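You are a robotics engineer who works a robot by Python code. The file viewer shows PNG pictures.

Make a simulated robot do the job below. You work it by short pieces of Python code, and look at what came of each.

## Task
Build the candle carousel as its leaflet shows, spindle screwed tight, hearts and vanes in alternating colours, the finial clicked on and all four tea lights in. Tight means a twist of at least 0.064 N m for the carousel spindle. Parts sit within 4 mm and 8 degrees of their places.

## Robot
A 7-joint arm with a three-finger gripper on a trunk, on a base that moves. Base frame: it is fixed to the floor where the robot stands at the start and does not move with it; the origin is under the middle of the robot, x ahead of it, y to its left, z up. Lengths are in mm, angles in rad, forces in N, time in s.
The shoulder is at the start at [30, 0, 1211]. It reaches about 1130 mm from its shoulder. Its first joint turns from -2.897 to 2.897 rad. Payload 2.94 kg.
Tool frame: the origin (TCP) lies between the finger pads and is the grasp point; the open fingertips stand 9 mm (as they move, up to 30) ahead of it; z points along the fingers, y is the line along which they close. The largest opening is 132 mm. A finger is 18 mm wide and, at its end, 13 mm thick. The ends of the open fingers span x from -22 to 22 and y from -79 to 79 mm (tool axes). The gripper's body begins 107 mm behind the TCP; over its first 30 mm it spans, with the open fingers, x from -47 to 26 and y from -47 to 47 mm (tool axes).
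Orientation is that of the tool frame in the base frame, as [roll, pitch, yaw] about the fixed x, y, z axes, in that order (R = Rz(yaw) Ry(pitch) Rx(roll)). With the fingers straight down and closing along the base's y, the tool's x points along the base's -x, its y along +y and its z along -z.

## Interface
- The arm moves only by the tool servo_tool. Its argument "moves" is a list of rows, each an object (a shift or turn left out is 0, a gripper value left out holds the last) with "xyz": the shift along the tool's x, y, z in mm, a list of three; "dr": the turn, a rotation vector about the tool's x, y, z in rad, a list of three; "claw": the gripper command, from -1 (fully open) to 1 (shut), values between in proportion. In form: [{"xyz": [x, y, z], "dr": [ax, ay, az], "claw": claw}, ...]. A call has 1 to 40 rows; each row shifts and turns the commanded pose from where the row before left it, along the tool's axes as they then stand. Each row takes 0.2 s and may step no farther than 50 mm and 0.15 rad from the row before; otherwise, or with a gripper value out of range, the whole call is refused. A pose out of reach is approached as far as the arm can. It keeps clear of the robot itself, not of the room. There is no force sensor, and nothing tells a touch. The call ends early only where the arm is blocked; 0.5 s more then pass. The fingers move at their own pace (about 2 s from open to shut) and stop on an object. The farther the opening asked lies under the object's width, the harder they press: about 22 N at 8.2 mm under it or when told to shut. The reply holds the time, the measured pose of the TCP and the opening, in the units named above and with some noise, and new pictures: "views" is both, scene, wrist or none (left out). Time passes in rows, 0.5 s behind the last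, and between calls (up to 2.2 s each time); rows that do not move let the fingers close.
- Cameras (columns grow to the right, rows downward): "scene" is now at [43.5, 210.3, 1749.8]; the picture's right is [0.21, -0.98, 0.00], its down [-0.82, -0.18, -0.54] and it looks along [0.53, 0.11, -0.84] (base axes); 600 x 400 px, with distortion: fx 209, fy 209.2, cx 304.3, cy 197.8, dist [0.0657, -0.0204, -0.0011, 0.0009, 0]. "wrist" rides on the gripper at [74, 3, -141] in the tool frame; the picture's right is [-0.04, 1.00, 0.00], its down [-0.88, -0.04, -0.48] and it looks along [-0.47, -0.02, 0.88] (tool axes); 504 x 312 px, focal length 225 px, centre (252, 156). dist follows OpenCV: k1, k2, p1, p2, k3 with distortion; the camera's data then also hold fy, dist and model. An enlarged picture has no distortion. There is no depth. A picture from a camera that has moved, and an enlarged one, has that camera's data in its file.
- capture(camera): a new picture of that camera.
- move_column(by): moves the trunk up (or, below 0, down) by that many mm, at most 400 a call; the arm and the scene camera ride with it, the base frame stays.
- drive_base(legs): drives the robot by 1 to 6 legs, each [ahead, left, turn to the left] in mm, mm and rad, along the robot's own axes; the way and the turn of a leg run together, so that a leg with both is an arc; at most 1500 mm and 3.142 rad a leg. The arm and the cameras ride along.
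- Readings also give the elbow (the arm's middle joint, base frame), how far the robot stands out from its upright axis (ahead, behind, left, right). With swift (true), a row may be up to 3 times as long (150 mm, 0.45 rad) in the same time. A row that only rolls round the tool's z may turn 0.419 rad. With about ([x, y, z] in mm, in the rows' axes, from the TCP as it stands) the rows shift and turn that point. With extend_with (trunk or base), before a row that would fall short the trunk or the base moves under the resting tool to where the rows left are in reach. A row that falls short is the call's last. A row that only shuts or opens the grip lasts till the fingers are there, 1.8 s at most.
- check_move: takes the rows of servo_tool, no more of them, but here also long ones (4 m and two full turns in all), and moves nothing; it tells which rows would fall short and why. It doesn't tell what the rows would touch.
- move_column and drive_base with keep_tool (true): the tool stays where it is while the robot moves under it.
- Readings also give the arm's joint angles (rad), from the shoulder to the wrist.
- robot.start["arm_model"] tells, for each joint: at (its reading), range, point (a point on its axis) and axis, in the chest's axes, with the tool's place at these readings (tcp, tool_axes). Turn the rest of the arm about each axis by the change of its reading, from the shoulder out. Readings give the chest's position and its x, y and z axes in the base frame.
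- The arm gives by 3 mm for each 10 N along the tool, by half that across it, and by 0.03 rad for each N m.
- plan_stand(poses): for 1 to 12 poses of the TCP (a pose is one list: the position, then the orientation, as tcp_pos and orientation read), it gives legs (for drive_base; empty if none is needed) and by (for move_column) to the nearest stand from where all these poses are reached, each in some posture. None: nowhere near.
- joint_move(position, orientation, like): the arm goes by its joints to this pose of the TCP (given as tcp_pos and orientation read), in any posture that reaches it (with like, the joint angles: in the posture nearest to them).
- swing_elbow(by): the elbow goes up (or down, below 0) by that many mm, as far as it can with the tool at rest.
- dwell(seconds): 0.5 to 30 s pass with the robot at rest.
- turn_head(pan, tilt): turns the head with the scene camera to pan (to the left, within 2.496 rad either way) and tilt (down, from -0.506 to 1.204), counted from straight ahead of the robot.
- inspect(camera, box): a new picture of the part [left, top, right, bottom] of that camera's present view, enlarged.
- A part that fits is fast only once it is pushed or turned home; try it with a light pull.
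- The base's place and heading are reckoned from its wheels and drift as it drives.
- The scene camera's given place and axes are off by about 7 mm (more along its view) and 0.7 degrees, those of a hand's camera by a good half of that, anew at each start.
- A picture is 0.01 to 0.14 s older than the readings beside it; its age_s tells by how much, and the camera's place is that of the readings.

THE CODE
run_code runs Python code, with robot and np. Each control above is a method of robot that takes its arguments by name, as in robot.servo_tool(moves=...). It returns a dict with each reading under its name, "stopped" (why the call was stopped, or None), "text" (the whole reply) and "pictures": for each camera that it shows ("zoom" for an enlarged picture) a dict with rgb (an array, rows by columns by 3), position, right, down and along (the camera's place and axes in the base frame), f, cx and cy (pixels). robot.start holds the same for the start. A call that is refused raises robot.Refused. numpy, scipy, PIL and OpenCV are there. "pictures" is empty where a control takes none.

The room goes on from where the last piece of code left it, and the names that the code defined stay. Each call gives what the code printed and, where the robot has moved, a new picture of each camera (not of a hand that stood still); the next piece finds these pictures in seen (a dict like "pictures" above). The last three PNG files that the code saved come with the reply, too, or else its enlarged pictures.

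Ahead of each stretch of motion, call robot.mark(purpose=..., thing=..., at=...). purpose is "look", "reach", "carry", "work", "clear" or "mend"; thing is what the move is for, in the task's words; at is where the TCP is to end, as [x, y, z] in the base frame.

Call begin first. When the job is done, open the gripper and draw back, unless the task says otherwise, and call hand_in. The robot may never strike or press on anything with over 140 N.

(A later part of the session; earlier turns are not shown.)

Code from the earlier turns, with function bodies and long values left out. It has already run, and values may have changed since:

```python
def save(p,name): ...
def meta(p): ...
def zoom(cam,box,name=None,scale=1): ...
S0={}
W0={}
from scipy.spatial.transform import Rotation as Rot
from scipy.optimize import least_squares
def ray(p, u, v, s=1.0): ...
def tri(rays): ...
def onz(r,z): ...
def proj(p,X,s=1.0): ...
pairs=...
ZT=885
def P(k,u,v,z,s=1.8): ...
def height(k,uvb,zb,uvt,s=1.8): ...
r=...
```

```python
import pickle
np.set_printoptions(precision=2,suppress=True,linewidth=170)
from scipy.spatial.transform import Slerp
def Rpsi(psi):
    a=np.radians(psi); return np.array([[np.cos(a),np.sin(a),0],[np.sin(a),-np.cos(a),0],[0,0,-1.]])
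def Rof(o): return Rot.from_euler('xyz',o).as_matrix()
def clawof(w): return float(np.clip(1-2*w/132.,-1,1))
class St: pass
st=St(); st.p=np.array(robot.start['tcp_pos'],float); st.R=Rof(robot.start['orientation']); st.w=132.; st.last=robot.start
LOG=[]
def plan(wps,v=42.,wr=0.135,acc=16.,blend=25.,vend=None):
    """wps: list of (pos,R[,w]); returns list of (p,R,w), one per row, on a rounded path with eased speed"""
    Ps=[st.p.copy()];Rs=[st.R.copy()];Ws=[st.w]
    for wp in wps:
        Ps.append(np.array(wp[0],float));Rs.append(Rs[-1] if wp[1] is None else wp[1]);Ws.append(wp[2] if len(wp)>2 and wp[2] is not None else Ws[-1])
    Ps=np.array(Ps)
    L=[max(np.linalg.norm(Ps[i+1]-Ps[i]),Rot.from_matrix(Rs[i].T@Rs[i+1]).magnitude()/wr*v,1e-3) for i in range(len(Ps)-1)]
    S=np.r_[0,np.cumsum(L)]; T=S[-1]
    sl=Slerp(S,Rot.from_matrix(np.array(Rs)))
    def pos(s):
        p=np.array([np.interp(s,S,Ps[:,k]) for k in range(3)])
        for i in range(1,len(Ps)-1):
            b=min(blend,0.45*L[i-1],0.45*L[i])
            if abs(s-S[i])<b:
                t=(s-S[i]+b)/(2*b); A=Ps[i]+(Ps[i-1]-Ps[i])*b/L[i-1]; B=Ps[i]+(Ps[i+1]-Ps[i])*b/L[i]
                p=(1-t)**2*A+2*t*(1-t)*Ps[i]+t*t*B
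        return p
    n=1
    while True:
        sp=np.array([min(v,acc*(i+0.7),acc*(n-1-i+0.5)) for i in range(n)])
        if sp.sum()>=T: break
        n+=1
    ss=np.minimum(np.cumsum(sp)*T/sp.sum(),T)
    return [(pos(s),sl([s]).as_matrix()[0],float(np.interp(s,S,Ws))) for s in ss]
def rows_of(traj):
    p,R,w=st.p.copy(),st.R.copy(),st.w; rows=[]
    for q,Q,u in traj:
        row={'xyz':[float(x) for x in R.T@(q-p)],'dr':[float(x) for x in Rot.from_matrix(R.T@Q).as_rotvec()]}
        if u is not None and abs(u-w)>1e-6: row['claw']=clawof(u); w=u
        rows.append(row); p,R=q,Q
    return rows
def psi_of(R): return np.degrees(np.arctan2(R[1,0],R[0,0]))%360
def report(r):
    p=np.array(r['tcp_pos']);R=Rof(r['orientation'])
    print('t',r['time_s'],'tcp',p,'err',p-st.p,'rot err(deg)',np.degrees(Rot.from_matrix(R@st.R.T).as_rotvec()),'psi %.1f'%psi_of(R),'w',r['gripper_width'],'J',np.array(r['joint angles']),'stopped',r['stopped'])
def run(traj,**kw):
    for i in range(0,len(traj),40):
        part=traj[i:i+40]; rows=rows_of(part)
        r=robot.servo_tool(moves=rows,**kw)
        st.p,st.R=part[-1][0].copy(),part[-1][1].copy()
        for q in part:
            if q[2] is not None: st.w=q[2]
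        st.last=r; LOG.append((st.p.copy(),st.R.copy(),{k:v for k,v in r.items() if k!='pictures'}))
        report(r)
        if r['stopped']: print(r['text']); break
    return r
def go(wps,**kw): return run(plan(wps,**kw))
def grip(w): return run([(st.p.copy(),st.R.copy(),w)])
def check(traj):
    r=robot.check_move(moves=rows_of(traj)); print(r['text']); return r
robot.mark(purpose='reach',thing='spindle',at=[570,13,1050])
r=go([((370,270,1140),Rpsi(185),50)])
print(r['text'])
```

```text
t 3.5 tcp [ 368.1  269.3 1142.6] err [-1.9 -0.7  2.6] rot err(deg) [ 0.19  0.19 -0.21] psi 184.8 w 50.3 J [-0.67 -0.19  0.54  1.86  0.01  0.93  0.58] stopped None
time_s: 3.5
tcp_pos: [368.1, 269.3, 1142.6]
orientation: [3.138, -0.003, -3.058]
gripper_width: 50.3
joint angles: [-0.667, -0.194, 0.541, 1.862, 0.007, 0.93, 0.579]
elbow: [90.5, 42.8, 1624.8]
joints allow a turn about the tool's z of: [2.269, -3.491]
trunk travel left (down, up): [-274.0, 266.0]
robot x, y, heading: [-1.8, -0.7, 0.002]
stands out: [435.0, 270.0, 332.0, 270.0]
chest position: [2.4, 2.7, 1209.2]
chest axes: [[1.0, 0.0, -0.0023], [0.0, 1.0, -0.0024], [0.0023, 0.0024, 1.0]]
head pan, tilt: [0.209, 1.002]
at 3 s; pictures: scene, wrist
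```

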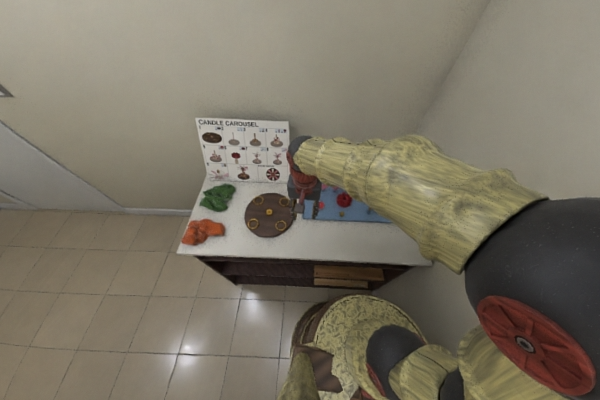

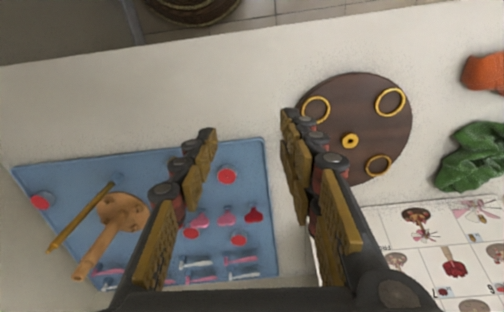

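```python
CM0=meta(robot.start['pictures']['wrist'])
R0=Rof(robot.start['orientation']); p0=np.array(robot.start['tcp_pos'])
def camR(p): return np.stack([p['right'],p['down'],p['along']],1)
Rtc=R0.T@camR(CM0); ttc=R0.T@(CM0['position']-p0); print(Rtc,ttc)
def tool_of(p):
    R=camR(p)@Rtc.T; U,_,Vt=np.linalg.svd(R); R=U@Vt
    return np.array(p['position'])-R@ttc,R
print(meta(seen['wrist']),tool_of(seen['wrist'])[0], meta(seen['scene']))
WB={}
WB['base']=zoom('wrist',[265,65,455,190],'a.png',2)
WB['sp']=zoom('wrist',[10,165,190,290],'b.png',2)
WB['mid']=zoom('wrist',[160,160,300,295],'c.png',2)
print(tool_of(WB['base'])[0])
```

```text
[[-0.04 -0.88 -0.47]
 [ 1.   -0.04 -0.02]
 [ 0.   -0.48  0.88]] [  74.5     2.17 -140.9 ]
{'position': array([ 294.7,  265.2, 1283.7]), 'right': array([-0.04,  1.  ,  0.  ]), 'down': array([0.88, 0.03, 0.47]), 'along': array([ 0.47,  0.02, -0.88]), 'f': 225.4, 'cx': 252.0, 'cy': 156.0, 'age_s': 0.017} [ 368.58  269.63 1142.53] {'position': array([  46.3,  209.5, 1749.8]), 'right': array([ 0.21, -0.98,  0.  ]), 'down': array([-0.82, -0.18, -0.54]), 'along': array([ 0.53,  0.11, -0.84]), 'f': 209.0, 'cx': 304.3, 'cy': 197.8, 'fy': 209.2, 'dist': array([ 0.07, -0.02, -0.  ,  0.  ,  0.  ]), 'model': 'radial', 'age_s': 0.025}
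[ 368.58  269.63 1142.53]
at 3 s; pictures: a.png, b.png, c.png
```

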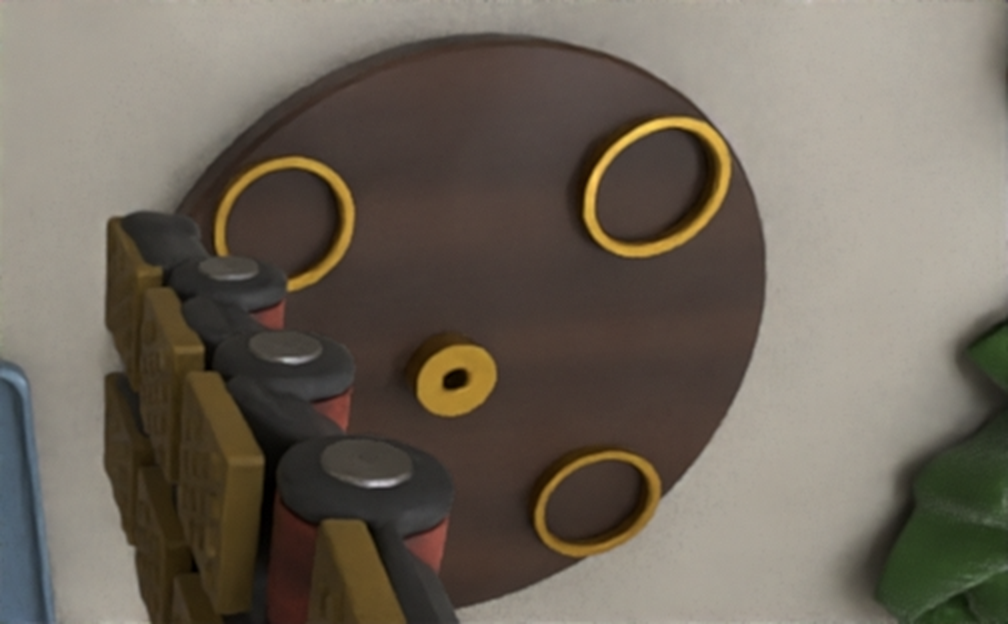

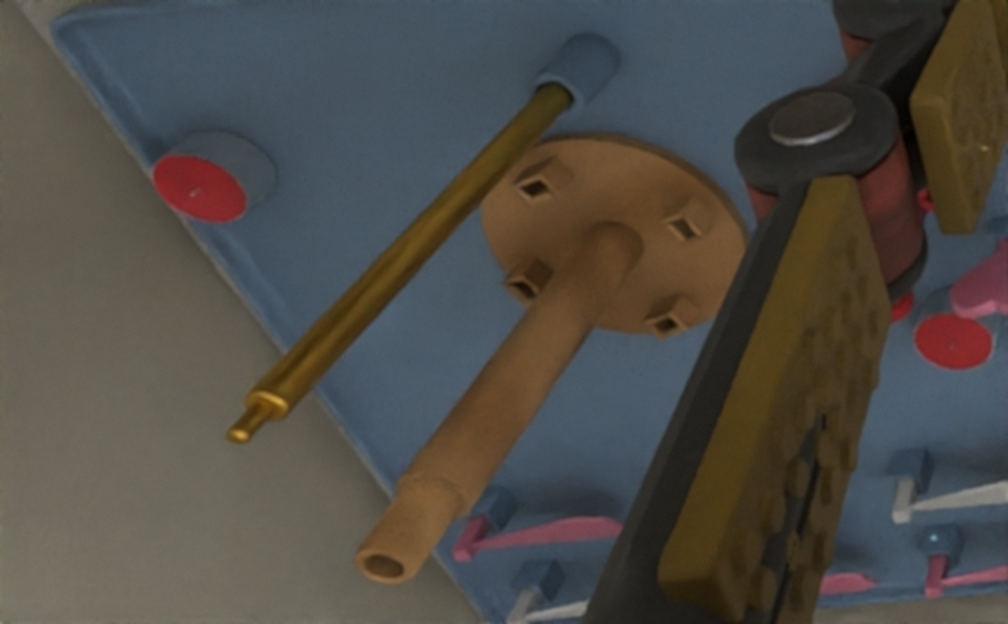

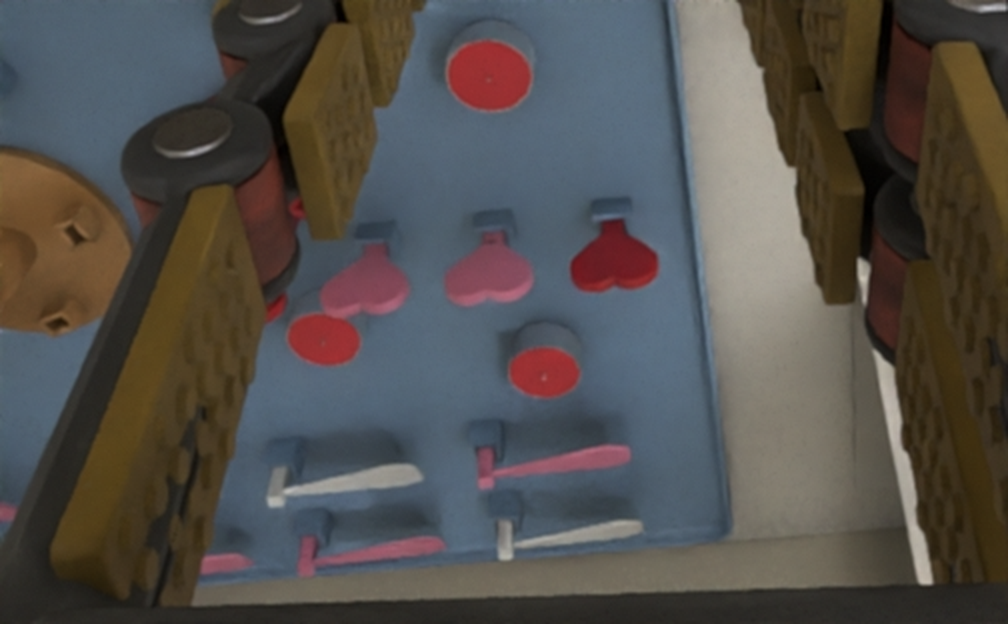

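```python
from scipy.ndimage import map_coordinates, gaussian_filter, gaussian_filter1d
CAL={'w':np.zeros(6),'s':np.zeros(6)}
def kind(p): return 's' if p['position'][2]>1560 else 'w'
def cal(p,c=None):
    c=CAL[kind(p)] if c is None else c
    R=camR(p); U,_,Vt=np.linalg.svd(R); R=U@Vt
    R2=R@Rot.from_rotvec(c[:3]*1e-3).as_matrix()
    q=dict(p); q['position']=np.array(p['position'])+R@c[3:6]; q['right'],q['down'],q['along']=R2.T
    return q
def sample(p,X,sig=0.7):
    uv=proj(cal(p),X); im=np.asarray(p['rgb']).astype(float)
    out=np.stack([map_coordinates(gaussian_filter(im[...,k],sig),[uv[...,1],uv[...,0]],order=1,cval=np.nan) for k in range(3)],-1)
    return out
def fitcircle(p,c,r,d=2.0,arc=(0,360),wv=None,sign=0,fixr=False,n=90,it=3,verbose=False):
    c=np.array(c,float); a=np.radians(np.linspace(arc[0],arc[1],n,endpoint=False)); D=np.stack([np.cos(a),np.sin(a),0*a],1)
    for k in range(it):
        dd=d if k==0 else max(d*0.6,0.8)
        t=np.linspace(-dd,dd,41); X=c+D[:,None,:]*(r+t)[None,:,None]
        S=sample(p,X); G=np.gradient(gaussian_filter1d(S,1.0,axis=1),axis=1)
        g=np.linalg.norm(G,axis=2) if wv is None else (G@np.array(wv,float))*sign
        g=np.nan_to_num(g); i=np.clip(g.argmax(1),1,39); ii=np.arange(n)
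        y0,y1,y2=g[ii,i-1],g[ii,i],g[ii,i+1]; off=np.clip(0.5*(y0-y2)/(y0-2*y1+y2-1e-9),-1,1)
        rr=r+t[i]+off*(t[1]-t[0]); ok=(y1>0.25*np.median(y1))&(i>1)&(i<39)
        E=(c+D*rr[:,None])[ok]
        f=lambda x:np.linalg.norm(E[:,:2]-x[:2],axis=1)-(r if fixr else x[2])
        s=least_squares(f,[c[0],c[1],r],loss='cauchy',f_scale=0.2)
        c[:2]=s.x[:2]; r=r if fixr else s.x[2]
    res=np.median(np.abs(s.fun))
    if verbose: print('circle',c,'r %.2f res %.2f n %d'%(r,res,ok.sum()))
    return c,r,res
OBS=[]
def obs(name,p,uv,s=1.0,sig=0.25):
    # sig in native pixels
    u=(uv[0]+0.5)/s-0.5; v=(uv[1]+0.5)/s-0.5
    OBS.append((name,meta(p),np.array([u,v]),sig*p['f']/215.))
def obsc(name,p,uv,s,z,r,sig=0.12,**kw):
    c=onz(ray(cal(p),uv[0],uv[1],s),z) if len(uv)==2 else np.array(uv,float)
    c,r,res=fitcircle(p,c,r,**kw); print(name,c,'r %.2f res %.2f'%(r,res))
    obs(name,p,proj(cal(p),c),1.0,sig); return c,r
PT={}
def BA(verbose=True,poses=True):
    names=sorted({o[0] for o in OBS}); names=[n for n in names if len({tuple(o[1]['position']) for o in OBS if o[0]==n})>1]
    O=[o for o in OBS if o[0] in names]
    keys=sorted({tuple(o[1]['position']) for o in O})
    X0=[tri([ray(cal(o[1]),*o[2]) for o in O if o[0]==n])[0] for n in names]
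    x0=np.r_[CAL['w'],CAL['s'],np.ravel(X0),np.zeros(6*len(keys))]; N=12+3*len(names)
    def f(x,det=False):
        cs={'w':x[:6],'s':x[6:12]}; out=[]
        cams={}
        for n,p,uv,sg in O:
            k=tuple(p['position']); j=keys.index(k)
            if k not in cams: cams[k]=cal(p,cs[kind(p)]+x[N+6*j:N+6*j+6])
            q=dict(cams[k]); q.update(f=p['f'],cx=p['cx'],cy=p['cy'])
            i=names.index(n); out.append((proj(q,x[12+3*i:15+3*i])-uv)/sg)
        if det: return out
        return np.r_[np.ravel(out),x[:3]/5,x[3:6]/3,x[6:9]/9,x[9:12]/6,(x[N:].reshape(-1,6)/np.array([.5,.5,.5,.25,.25,.25])).ravel()]
    s=least_squares(f,x0,loss='soft_l1',f_scale=2.)
    CAL['w']=s.x[:6].copy();CAL['s']=s.x[6:12].copy()
    C=np.linalg.inv(s.jac.T@s.jac); sd=np.sqrt(np.diag(C))
    print('wrist',CAL['w'],sd[:6]);print('scene',CAL['s'],sd[6:12],'cost',s.cost,len(O))
    d=f(s.x,True)
    for i,n in enumerate(names):
        PT[n]=s.x[12+3*i:15+3*i].copy()
        if verbose: print(n,PT[n],sd[12+3*i:15+3*i],[round(float(np.linalg.norm(e)),1) for e,o in zip(d,O) if o[0]==n])
    if verbose:
        for j,k in enumerate(keys): print(np.array(k),s.x[N+6*j:N+6*j+6])
G=dict(wv=(1,1,-1),sign=-1); RD=dict(wv=(1,-1,-0.5),sign=-1)
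for k,(a,b) in pairs.items():
    rr=12.5 if k=='boss' else 22.5; z=910 if k=='boss' else 904
    obsc(k,S0['base'],a,1.8,z,rr,**G); obsc(k,W0['base'],b,1.8,z,rr,**G)
for k,uv in {'boss':(456,379),'rNL':(657,187),'rFL':(597,504)}.items():
    obsc(k,WB['base'],uv,2,910 if k=='boss' else 904,12.5 if k=='boss' else 22.5,**G)
obsc('rNR',WB['base'],(285,224),2,904,22.5,**G)
for k,p,uv,s in [('tNL',S0['hub'],(158,371),1.8),('tNL',W0['mat'],(653,392),1.8),('tNL',WB['mid'],(490,76),2),('tFL',S0['h'],(361,92),1.8),('tFL',WB['mid'],(544,373),2),
                 ('tM',S0['h'],(773,222),1.8),('tM',WB['mid'],(324,340),2),('tR',S0['sp'],(895,508),1.8),('tR',WB['sp'],(199,189),2)]:
    obsc(k,p,uv,s,902,18,**RD)
obs('sptip',S0['sp'],(519,275),1.8);obs('sptip',WB['sp'],(239,436),2)
obs('tube',S0['sp'],(534,74),1.8);obs('tube',WB['sp'],(383,566),2)
BA()
```

```text
boss [463.11 461.5  910.  ] r 13.89 res 0.08
boss [460.59 452.41 910.  ] r 14.19 res 0.12
rNL [393.74 514.19 904.  ] r 23.36 res 0.06
rNL [390.32 505.84 904.  ] r 23.83 res 0.14
rNR [411.26 391.84 904.  ] r 23.33 res 0.05
rNR [408.79 381.08 904.  ] r 23.86 res 0.13
rFL [516.02 531.75 904.  ] r 23.27 res 0.10
rFL [514.46 523.84 904.  ] r 23.55 res 0.24
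rFR [533.56 409.35 904.  ] r 23.30 res 0.09
rFR [532.35 399.98 904.  ] r 22.89 res 0.29
boss [456.75 451.67 910.  ] r 14.15 res 0.09
rNL [385.76 505.11 904.  ] r 23.85 res 0.09
rFL [510.13 523.3  904.  ] r 23.84 res 0.09
rNR [404.06 380.81 904.  ] r 23.90 res 0.12
tNL [551.3  238.64 902.  ] r 17.95 res 0.06
tNL [549.7  226.54 902.  ] r 18.14 res 0.21
tNL [547.37 225.32 902.  ] r 18.02 res 0.16
tFL [731.28 264.22 902.  ] r 18.00 res 0.05
tFL [730.04 251.83 902.  ] r 18.04 res 0.21
tM [711.25 153.68 902.  ] r 17.99 res 0.08
tM [710.38 139.55 902.  ] r 18.14 res 0.20
tR [ 631.41 -156.97  902.  ] r 17.95 res 0.08
tR [ 630.88 -177.37  902.  ] r 18.29 res 0.26
wrist [ 0.21 -2.17  4.14  1.68  1.25  2.36] [2.64 4.15 2.5  2.97 2.87 3.16]
scene [ -0.91   5.22  -0.11   5.18   3.62 -12.05] [4.37 5.03 2.7  4.69 4.13 3.94] cost 4.047703841168953 27
boss [457.99 450.88 912.3 ] [2.98 3.42 3.61] [0.1, 0.0, 0.0]
rFL [510.79 521.08 906.96] [2.98 3.43 3.79] [0.2, 0.2, 0.2]
rFR [528.97 398.59 906.17] [3.22 3.5  3.81] [0.5, 0.3]
rNL [387.83 503.69 907.12] [3.01 3.38 3.56] [0.1, 0.4, 0.3]
rNR [405.19 380.63 907.47] [3.02 3.45 3.48] [0.3, 0.3, 0.1]
sptip [ 565.24    0.97 1074.09] [3.67 3.84 3.74] [0.2, 0.1]
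tFL [728.5  251.79 903.47] [5.86 3.64 5.63] [0.0, 0.0]
tM [708.56 140.48 903.37] [5.2  3.88 5.18] [0.1, 0.1]
tNL [547.67 226.31 902.72] [3.12 3.6  3.79] [0.5, 0.1, 0.2]
tR [ 627.83 -173.05  903.82] [4.32 4.97 4.84] [0.0, 0.0]
tube [ 662.75  -10.42 1047.22] [4.25 4.02 3.98] [0.3, 0.1]
[ -20.4  375.8 1267.5] [-0.04 -0.1   0.03 -0.04  0.01  0.  ]
[  43.5  210.3 1749.8] [-0.    0.02 -0.    0.01  0.01 -0.01]
[ 294.7  265.2 1283.7] [ 0.04  0.07  0.    0.05 -0.    0.01]
at 3 s; pictures: none, as the robot has not moved
```

```python
def toolray(p,u,v,s=1.0):
    o,d=ray(cal(p),u,v,s); P_,R_=tool_of(p); return R_.T@(o-P_),R_.T@d
def tool_on(p,uv,s,ax,val):
    o,d=toolray(p,uv[0],uv[1],s); return o+d*(val-o[ax])/d[ax]
print(tool_on(WB['base'],(108,219),2,0,22),tool_on(WB['base'],(108,219),2,1,25.15))
print(tool_on(WB['base'],(107,375),2,0,-4),tool_on(WB['base'],(107,375),2,1,25.15))
print(tool_on(seen['wrist'],(215,128),1,0,9),tool_on(seen['wrist'],(215,128),1,1,-25.15))
tr=plan([((565,3,1130),Rpsi(255),36)])
print(len(tr)); check(tr)
r=run(tr)
```

```text
[22.   22.86 26.57] [15.97 25.15 46.5 ]
[-4.   23.09 27.12] [-12.11  25.15  44.84]
[  9.   -28.33  26.6 ] [ 15.26 -25.15  10.15]
12
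every row is in reach
t 6.8 tcp [ 564.     2.8 1131.3] err [-1.  -0.2  1.3] rot err(deg) [-0.12 -0.    0.09] psi 255.1 w 36.1 J [-0.    0.05  0.5   1.62  0.    0.97 -1.31] stopped None
at 7 s; pictures: scene, wrist
```

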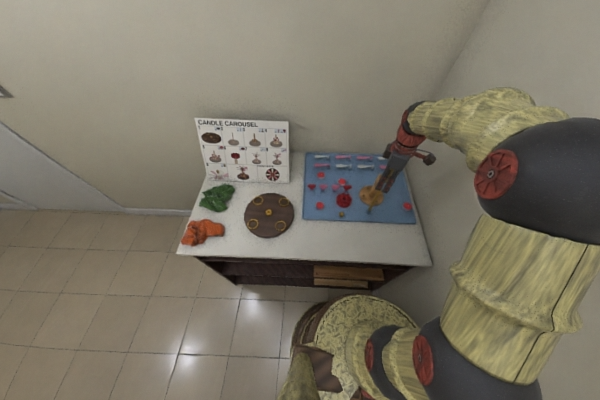

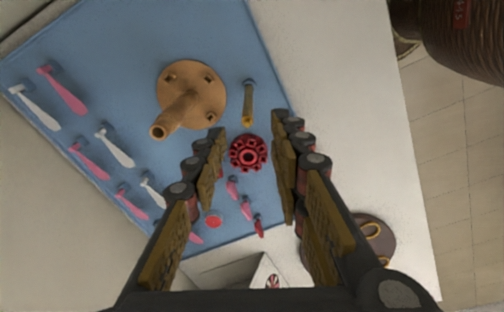

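```python
WC={}
WC['sp']=zoom('wrist',[200,70,300,180],'a.png',2)
WC['tt']=zoom('wrist',[125,52,265,147],'b.png',2)
SC=zoom('scene',[352,120,442,220],'c.png',2)
print(tool_of(WC['sp'])[0])
```

```text
[ 562.96    1.92 1132.65]
at 7 s; pictures: a.png, b.png, c.png
```

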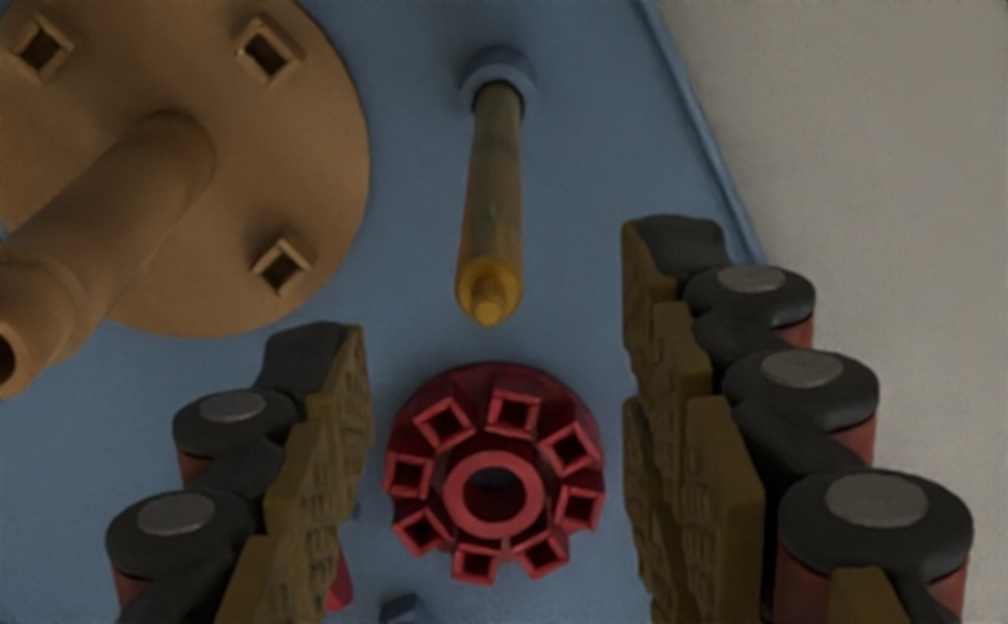

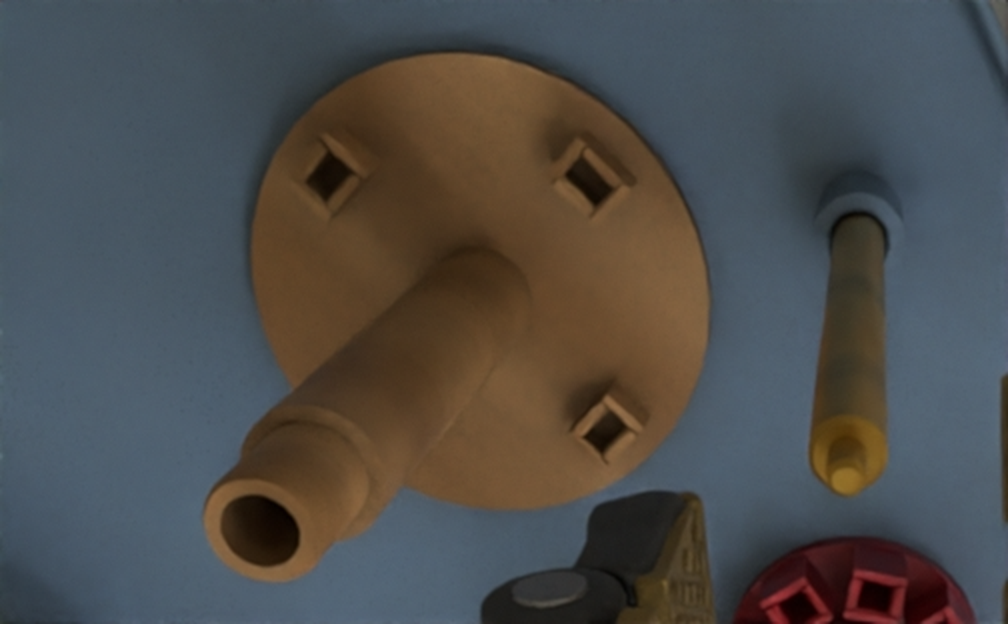

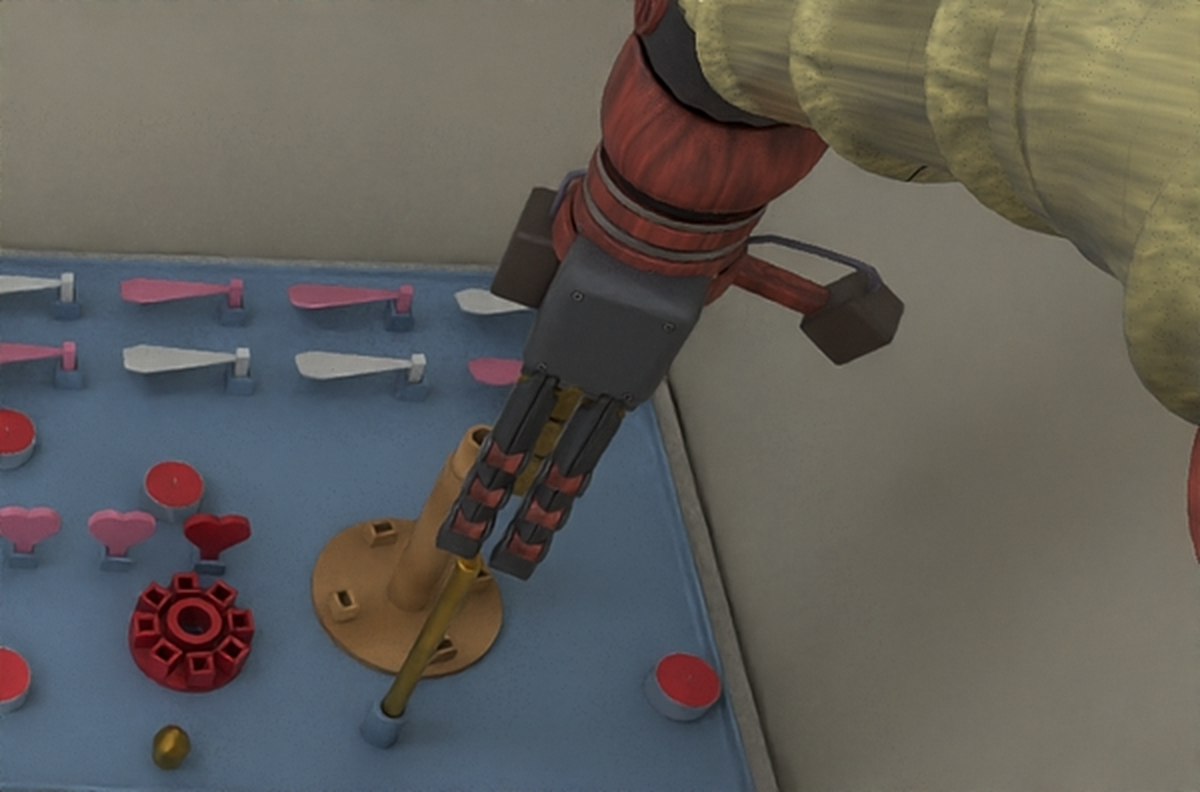

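```python
WC['v']=zoom('wrist',[0,55,150,190],'a.png',2.2)
WC['hub']=zoom('wrist',[195,128,295,243],'b.png',2.2)
WC['base']=zoom('wrist',[335,200,415,265],'c.png',1.5)
```

```text
at 7 s; pictures: a.png, b.png, c.png
```

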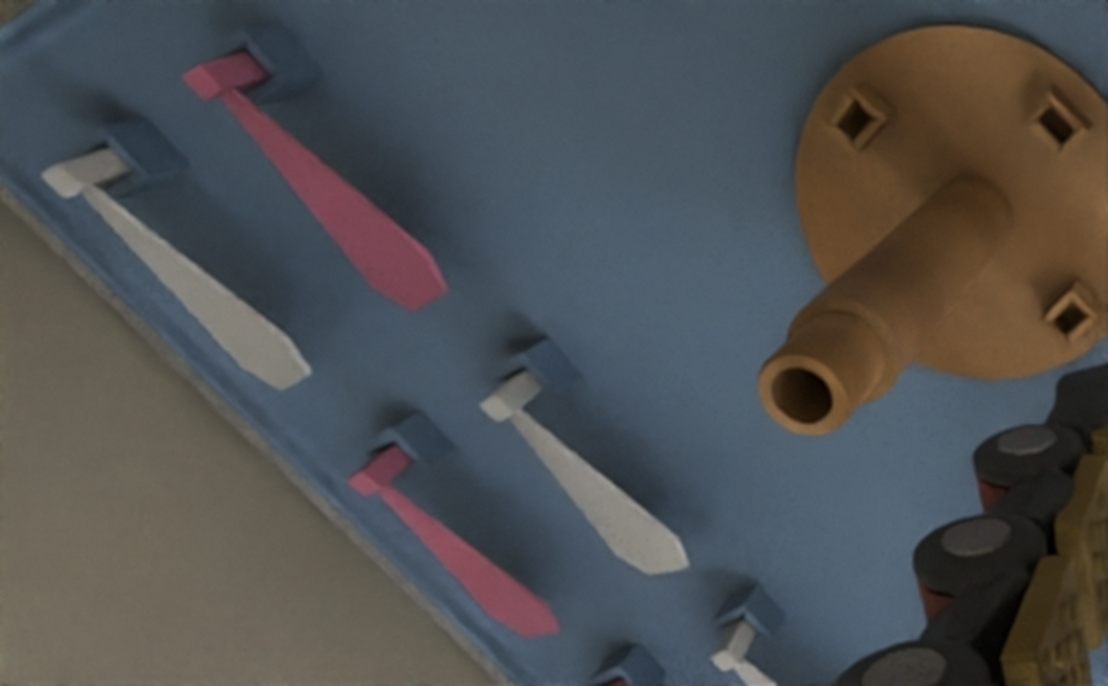

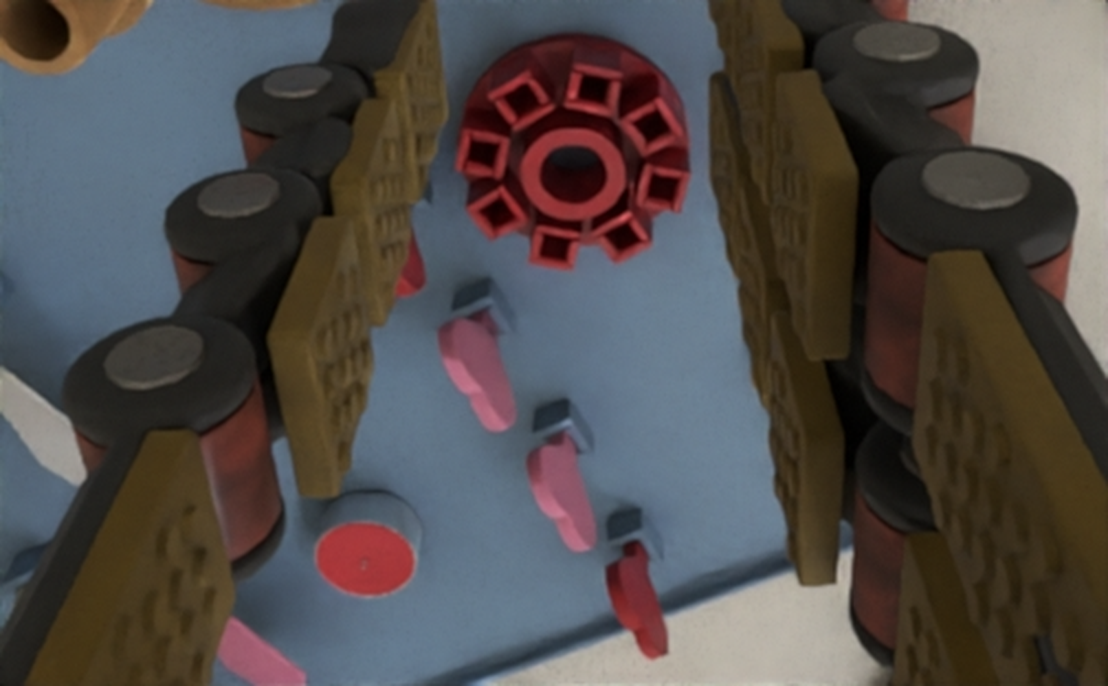

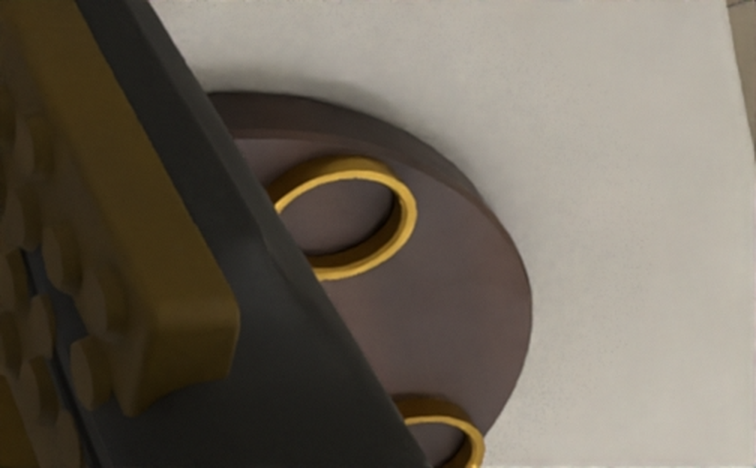

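```python
st.p=st.p+np.array([-1.8,-0.8,2.6])
obsc('tM',WC['hub'],(366,559),2.2,903.4,18,**RD)
obsc('rNR',WC['base'],(340,224),1.5,907,23.4,**G)
obs('sptip',WC['sp'],(488,311),2)
OBS[:]=[o for o in OBS if o[0]!='tube']
DK=dict(wv=(1,1,1),sign=1)
obsc('tube',S0['sp'],(534,74),1.8,1047,6.5,d=1.5,**DK);obsc('tube',WB['sp'],(383,566),2,1047,6.5,d=1.5,**DK);obsc('tube',WC['tt'],(259,530),2,1047,6.5,d=1.5,**DK)
obsc('hub',S0['hub'],(614,246),1.8,910,10.3,d=1.5,wv=(1,0,0),sign=1);obsc('hub',WC['hub'],(572,174),2.2,910,10.3,d=1.5,wv=(1,0,0),sign=1)
obs('spsh',S0['sp'],(509,296),1.8);obs('spsh',WB['sp'],(266,404),2);obs('spsh',WC['sp'],(489,288),2)
obs('hold',S0['sp'],(372,552),1.8,0.4);obs('hold',WB['sp'],(558,93),2,0.4);obs('hold',WC['sp'],(498,101),2,0.4)
# vane stem tops: F=front row, B=back row, 0..3 from left to right
for n,k,uv in [('vB0','v1',(499,156)),('vB1','v1',(938,171)),('vB2','v2',(412,180)),('vB3','v2',(858,195)),('vF0','v1',(504,334)),('vF1','v1',(956,349)),('vF2','v2',(443,360)),('vF3','v2',(903,377))]:
    obs(n,S0[k],uv,1.8,0.15)
for n,uv in [('vF3',(202,84)),('vB3',(62,182)),('vF2',(496,409)),('vB2',(363,484)),('vF1',(724,660))]: obs(n,WC['v'],uv,2.2)
for n,uv in [('vF1',(276,502)),('vF0',(486,485)),('vB1',(306,572)),('vB0',(505,555))]: obs(n,WB['mid'],uv,2)
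obs('vF3',WB['sp'],(463,556),2)
obs('fin',S0['hub'],(569,506),1.8);obs('fin',W0['mat'],(409,392),1.8)
BA()
```

```text
tM [732.47 253.42 903.4 ] r 18.02 res 0.11
rNR [407.67 383.19 907.  ] r 23.60 res 0.07
tube [ 662.78  -10.13 1047.  ] r 6.34 res 0.08
tube [ 663.31  -10.71 1047.  ] r 6.18 res 0.20
tube [ 665.66   -8.94 1047.  ] r 6.34 res 0.05
hub [604.31 117.93 910.  ] r 10.35 res 0.08
hub [607.64 119.06 910.  ] r 10.26 res 0.10
wrist [-0.41  0.82  5.36  3.3   1.18  2.41] [1.48 1.63 1.76 0.85 1.76 2.79]
scene [ -0.52   2.19   1.29   5.37   3.18 -12.26] [2.2  2.57 1.94 2.58 2.63 3.26] cost 575.154279488102 59
boss [458.08 453.75 913.09] [0.96 0.64 3.28] [0.2, 0.1, 0.0]
fin [524.91 124.65 913.57] [2.11 1.2  3.71] [0.8, 0.5]
hold [565.5    2.16 912.88] [1.   1.02 3.48] [1.3, 0.5, 0.7]
hub [605.19 120.63 908.52] [0.71 0.78 3.37] [0.3, 0.1]
rFL [510.85 523.97 908.02] [1.   0.72 3.32] [0.1, 0.3, 0.2]
rFR [529.01 401.52 906.88] [1.36 0.63 3.42] [0.4, 0.2]
rNL [387.9  506.54 908.05] [1.02 0.7  3.23] [0.2, 0.2, 0.2]
rNR [405.17 383.45 908.19] [0.86 0.62 3.25] [0.4, 0.3, 0.5, 0.5]
spsh [ 565.35    2.65 1063.03] [0.78 0.91 3.2 ] [0.6, 0.1, 0.1]
sptip [ 565.52    3.04 1073.23] [0.78 0.91 3.19] [0.5, 0.4, 0.4]
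tFL [728.2  254.81 904.22] [2.98 0.65 4.31] [0.0, 0.0]
tM [682.89 153.22 934.78] [0.65 0.73 3.48] [13.4, 21.9, 252.9]
tNL [547.88 229.27 902.81] [1.09 0.64 3.44] [0.5, 0.1, 0.3]
tR [ 628.22 -170.15  902.62] [1.46 1.71 3.63] [0.1, 0.1]
tube [ 663.47   -8.13 1046.33] [0.76 0.91 3.23] [1.0, 0.3, 0.2]
vB0 [855.83 234.82 919.91] [3.8  0.86 4.41] [0.2, 0.2]
vB1 [875.66 121.84 919.02] [3.42 1.13 4.19] [0.2, 0.2]
vB2 [895.49   8.48 917.39] [2.52 1.06 4.16] [0.1, 0.1]
vB3 [ 915.61 -105.28  916.04] [4.47 1.4  5.49] [0.3, 0.1]
vF0 [793.61 225.15 921.62] [3.6  0.82 4.48] [0.5, 0.4]
vF1 [814.87 111.58 918.51] [1.13 0.83 3.46] [0.4, 0.6, 0.5]
vF2 [834.73  -1.55 917.22] [2.13 1.02 4.11] [0.4, 0.2]
vF3 [ 852.45 -115.06  918.44] [1.68 1.26 3.68] [0.7, 0.3, 0.2]
[ -20.4  375.8 1267.5] [-0.13 -0.1   0.09 -0.04  0.04 -0.04]
[  43.5  210.3 1749.8] [-0.    0.01  0.    0.01  0.01 -0.01]
[ 294.7  265.2 1283.7] [-0.21  0.1  -0.02  0.06  0.06 -0.1 ]
[ 541.6  -69.4 1273.6] [ 0.35  0.   -0.02  0.   -0.09  0.17]
at 7 s; pictures: none, as the robot has not moved
```

```python
i=[j for j,o in enumerate(OBS) if o[0]=='tM'][-1]; OBS[i]=('tFL',)+OBS[i][1:]
BA()
print(tool_on(WC['sp'],(623,226),2,0,22),tool_on(WC['sp'],(623,402),2,0,-4),tool_on(WC['sp'],(361,327),2,0,9),tool_on(WC['sp'],(374,440),2,0,-9))
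print(tool_on(WC['sp'],(719,222),2,0,22),tool_on(WC['sp'],(268,338),2,0,9))
print('rod',fitcircle(WC['sp'],PT['spsh'],5.9,d=1,arc=(-10,190)),fitcircle(WC['sp'],PT['sptip'],2.6,d=0.8,arc=(20,160)))
print('holder',fitcircle(WC['sp'],PT['hold'],10.5,d=1.5,arc=(170,350)))
print('hub outer ring',fitcircle(WC['hub'],PT['hub'],16,d=1.5))
print('tube outer',fitcircle(WC['tt'],PT['tube'],9.5,d=1.5,arc=(0,170)))
print('disc',fitcircle(WC['tt'],[663,-8,891],58,d=3,arc=(100,330)),fitcircle(S0['sp'],[663,-8,891],58,d=3,arc=(0,120)))
```

```text
wrist [ 0.04 -0.11  4.88  3.53  1.35  2.45] [1.45 1.47 1.72 0.83 1.76 2.8 ]
scene [ -0.15   3.22   0.81   4.56   3.62 -12.28] [2.14 2.43 1.88 2.46 2.59 3.25] cost 7.616110311588327 59
boss [458.05 453.58 912.82] [0.95 0.62 3.29] [0.1, 0.1, 0.0]
fin [525.02 124.42 913.5 ] [2.11 1.2  3.72] [0.8, 0.5]
hold [565.56   2.09 913.07] [0.99 1.01 3.48] [1.3, 0.4, 0.5]
hub [605.27 120.5  908.83] [0.7  0.78 3.38] [0.1, 0.0]
rFL [510.83 523.8  907.65] [0.99 0.7  3.33] [0.1, 0.3, 0.2]
rFR [529.16 401.35 906.5 ] [1.35 0.62 3.43] [0.5, 0.3]
rNL [387.87 506.36 907.77] [1.01 0.69 3.24] [0.1, 0.3, 0.3]
rNR [405.22 383.32 907.94] [0.84 0.6  3.26] [0.3, 0.4, 0.2, 0.2]
spsh [ 565.35    2.72 1063.21] [0.78 0.9  3.2 ] [0.5, 0.2, 0.0]
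sptip [ 565.51    3.12 1073.41] [0.77 0.9  3.19] [0.3, 0.4, 0.3]
tFL [729.95 254.67 902.58] [0.62 0.62 3.35] [0.4, 0.5, 0.6]
tM [709.24 143.17 902.77] [2.22 0.9  3.96] [0.1, 0.1]
tNL [547.88 229.1  902.69] [1.08 0.62 3.45] [0.3, 0.1, 0.2]
tR [ 628.42 -170.62  902.64] [1.45 1.69 3.62] [0.1, 0.0]
tube [ 663.49   -8.06 1046.5 ] [0.76 0.9  3.24] [0.6, 0.2, 0.2]
vB0 [857.14 234.59 918.77] [3.75 0.86 4.39] [0.2, 0.2]
vB1 [876.86 121.41 918.1 ] [3.36 1.12 4.18] [0.1, 0.1]
vB2 [894.89   8.34 918.51] [2.49 1.05 4.11] [0.0, 0.0]
vB3 [ 914.3  -105.12  917.91] [4.37 1.39 5.37] [0.2, 0.1]
vF0 [794.7  224.91 920.58] [3.56 0.81 4.47] [0.5, 0.4]
vF1 [814.96 111.5  918.62] [1.11 0.82 3.46] [0.5, 0.3, 0.2]
vF2 [834.28  -1.67 918.26] [2.11 1.01 4.07] [0.2, 0.1]
vF3 [ 852.7  -115.17  918.64] [1.67 1.25 3.67] [0.3, 0.1, 0.2]
[ -20.4  375.8 1267.5] [-0.11 -0.11  0.1  -0.05  0.03 -0.03]
[  43.5  210.3 1749.8] [-0.    0.01  0.    0.01  0.01 -0.01]
[ 294.7  265.2 1283.7] [-0.09  0.09 -0.01  0.06  0.03 -0.04]
[ 541.6  -69.4 1273.6] [ 0.2   0.01 -0.05  0.01 -0.06  0.09]
[22.   17.63 24.42] [-4.   17.55 25.9 ] [  9.   -18.37  25.99] [ -9.   -18.51  27.35]
[22.   30.16 24.22] [  9.   -30.8   23.41]
rod (array([ 565.61,    3.12, 1063.21]), np.float64(5.899584120308538), np.float64(0.10538394290641895)) (array([ 564.47,    0.38, 1073.41]), np.float64(5.134890337983446), np.float64(0.114813888917769))
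holder (array([565.69,   3.12, 913.07]), np.float64(11.011558426697519), np.float64(0.07969267450537654))
hub outer ring (array([605.43, 120.78, 908.83]), np.float64(16.223711813662568), np.float64(0.14385307911672918))
tube outer (array([ 662.51,   -8.89, 1046.5 ]), np.float64(10.341747802961686), np.float64(0.06875890657391714))
disc (array([663.75,  -8.03, 891.  ]), np.float64(58.05221208603599), np.float64(0.06885368232034494)) (array([663.59,  -8.14, 891.  ]), np.float64(57.87107274244021), np.float64(0.10017950856493485))
at 7 s; pictures: none, as the robot has not moved
```

```python
def now():
    p=robot.capture(camera='wrist')['pictures']['wrist']; return tool_of(p)
R=Rpsi(255); tgt=np.array([565.6,3.1,1048])-R@np.array([0,0.4,0])
robot.mark(purpose='reach',thing='spindle',at=tgt.tolist())
tr=plan([(tgt+[0,0,40],R,30),(tgt,R,24)],v=25,acc=10)
tr.append((tgt,R,0.))
r=run(tr)
```

```text
t 9.4 tcp [ 567.1    2.4 1045.6] err [ 1.11 -0.6  -2.4 ] rot err(deg) [-0.23  0.03  0.09] psi 255.1 w 9.9 J [-0.    0.13  0.58  1.63 -0.    0.8  -1.31] stopped None
at 9 s; pictures: scene, wrist
```

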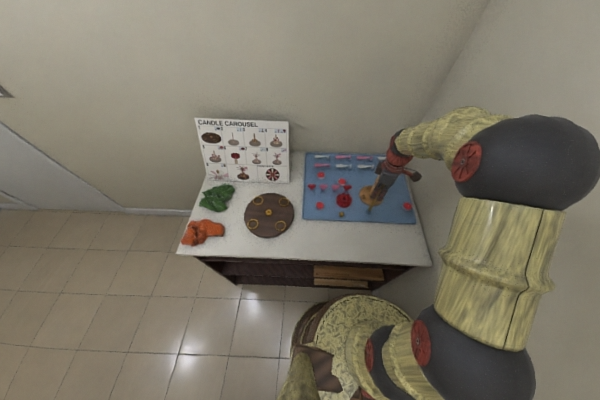

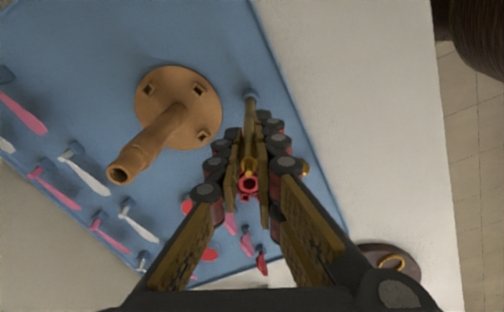

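```python
p,R=now(); print(p,p-st.p,np.degrees(Rot.from_matrix(R@st.R.T).as_rotvec()))
WD={}
WD['g']=zoom('wrist',[190,85,310,205],'a.png',2.2)
SD=zoom('scene',[352,160,422,220],'b.png',1.8)
WD['tt']=zoom('wrist',[95,58,245,190],'c.png',2)
```

```text
[ 566.55    3.29 1046.46] [ 0.57  0.29 -1.54] [-0.19  0.03  0.12]
at 9 s; pictures: a.png, b.png, c.png
```

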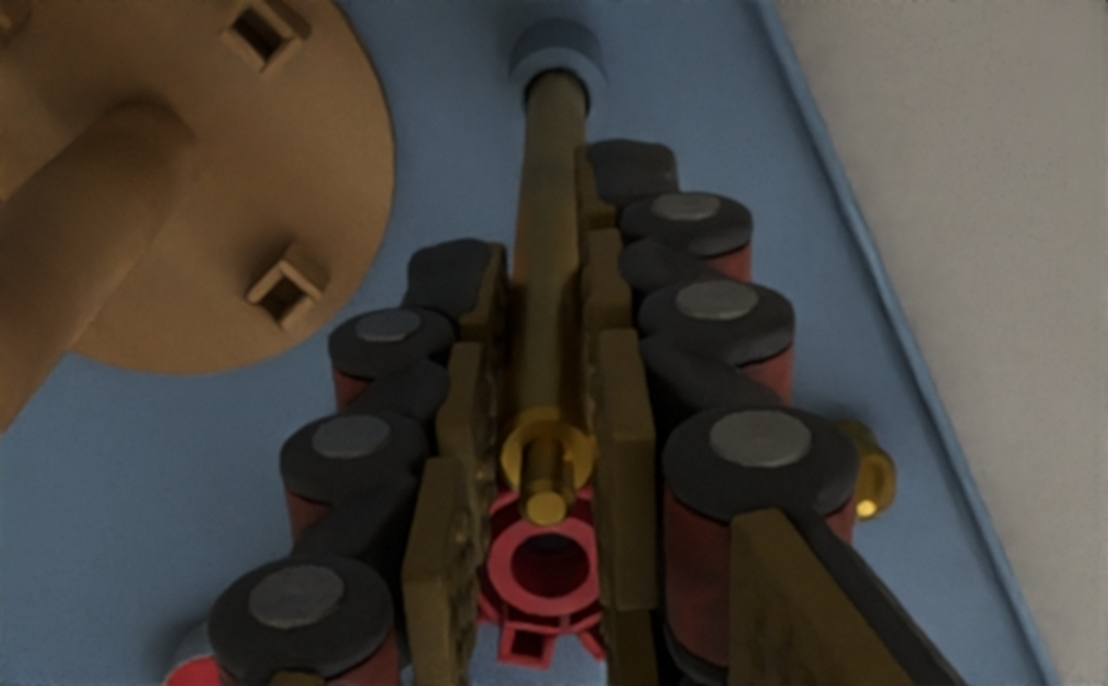

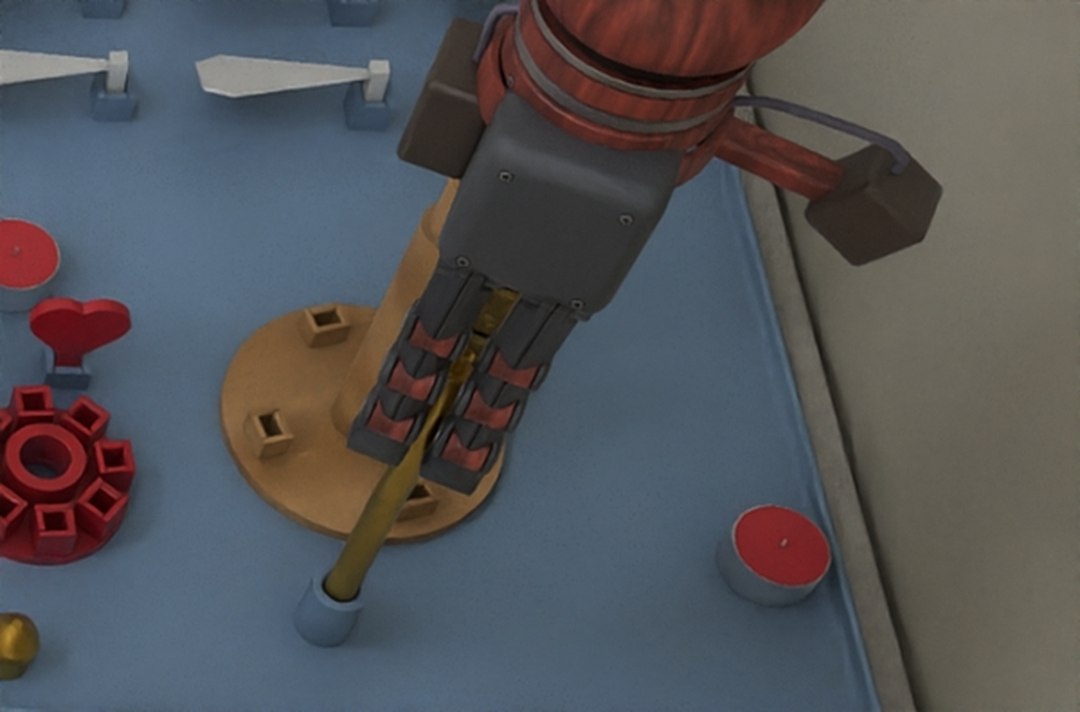

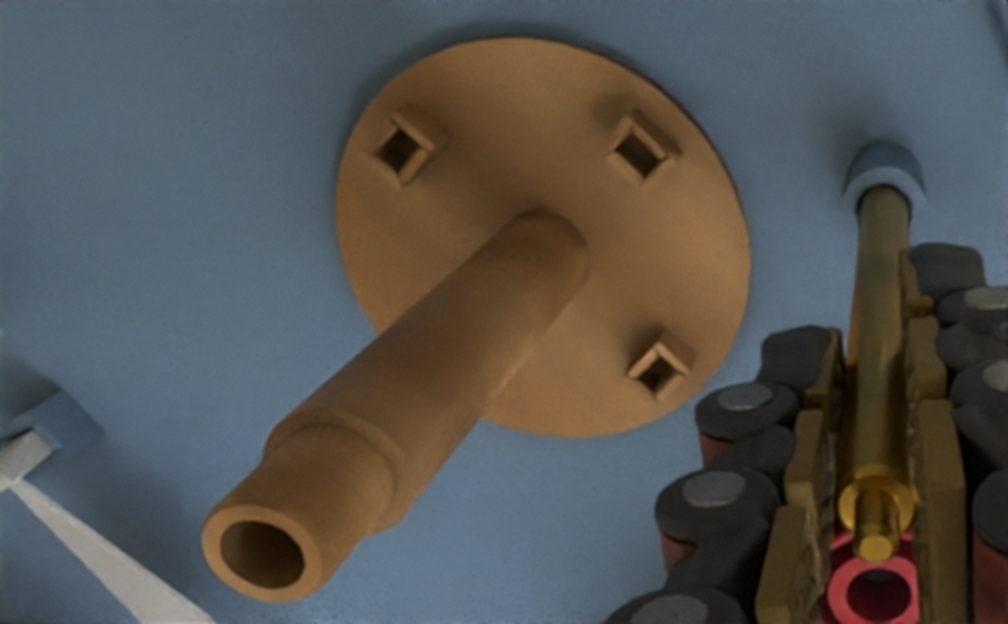

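```python
obsc('tube',WD['tt'],(262,553),2,1046.5,6.35,d=1.5,**DK)
def sync():
    p,R=now(); st.p=p.copy(); return p,R
sync()
R1=Rpsi(385); B=PT['boss']
tgt=np.array([B[0],B[1],1088.])-R1@np.array([0,0.4,0])
robot.mark(purpose='carry',thing='spindle',at=[B[0],B[1],1060])
p0=st.p.copy()
tr=plan([(p0+[0,0,62],st.R),(tgt+[0,0,25],R1),(tgt,R1)],blend=22)
print(len(tr)); check(tr); r=run(tr)
p,R=now(); print(p,p-st.p,np.degrees(Rot.from_matrix(R@st.R.T).as_rotvec()))
```

```text
tube [ 663.43   -7.4  1046.5 ] r 6.31 res 0.05
22
every row is in reach
t 14.2 tcp [ 457.8  452.2 1088.7] err [-0.08 -1.75  0.7 ] rot err(deg) [0.06 0.09 0.15] psi 25.2 w 9.9 J [-0.81  0.29  0.47  1.4   0.    0.97 -2.77] stopped None
[ 457.91  451.5  1089.45] [ 0.03 -2.45  1.45] [0.1  0.   0.11]
at 14 s; pictures: scene, wrist
```

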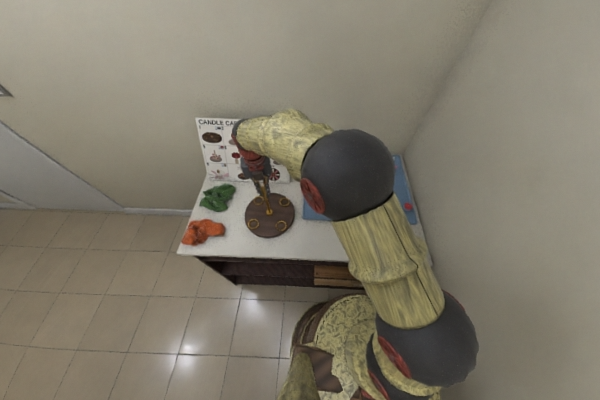

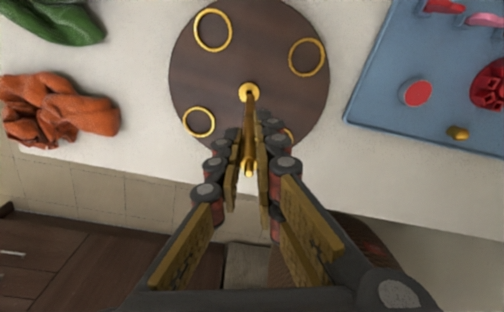

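```python
WE={}
WE['b']=zoom('wrist',[215,70,285,125],'a.png',2.2)
SE=zoom('scene',[245,188,293,222],'b.png',1.8)
WE['all']=zoom('wrist',[160,0,504,190],'c.png',2)
WE['rings']=zoom('wrist',[165,0,335,150])
WE['mat']=zoom('wrist',[390,50,504,150])
```

```text
at 14 s; pictures: a.png, b.png, c.png
```

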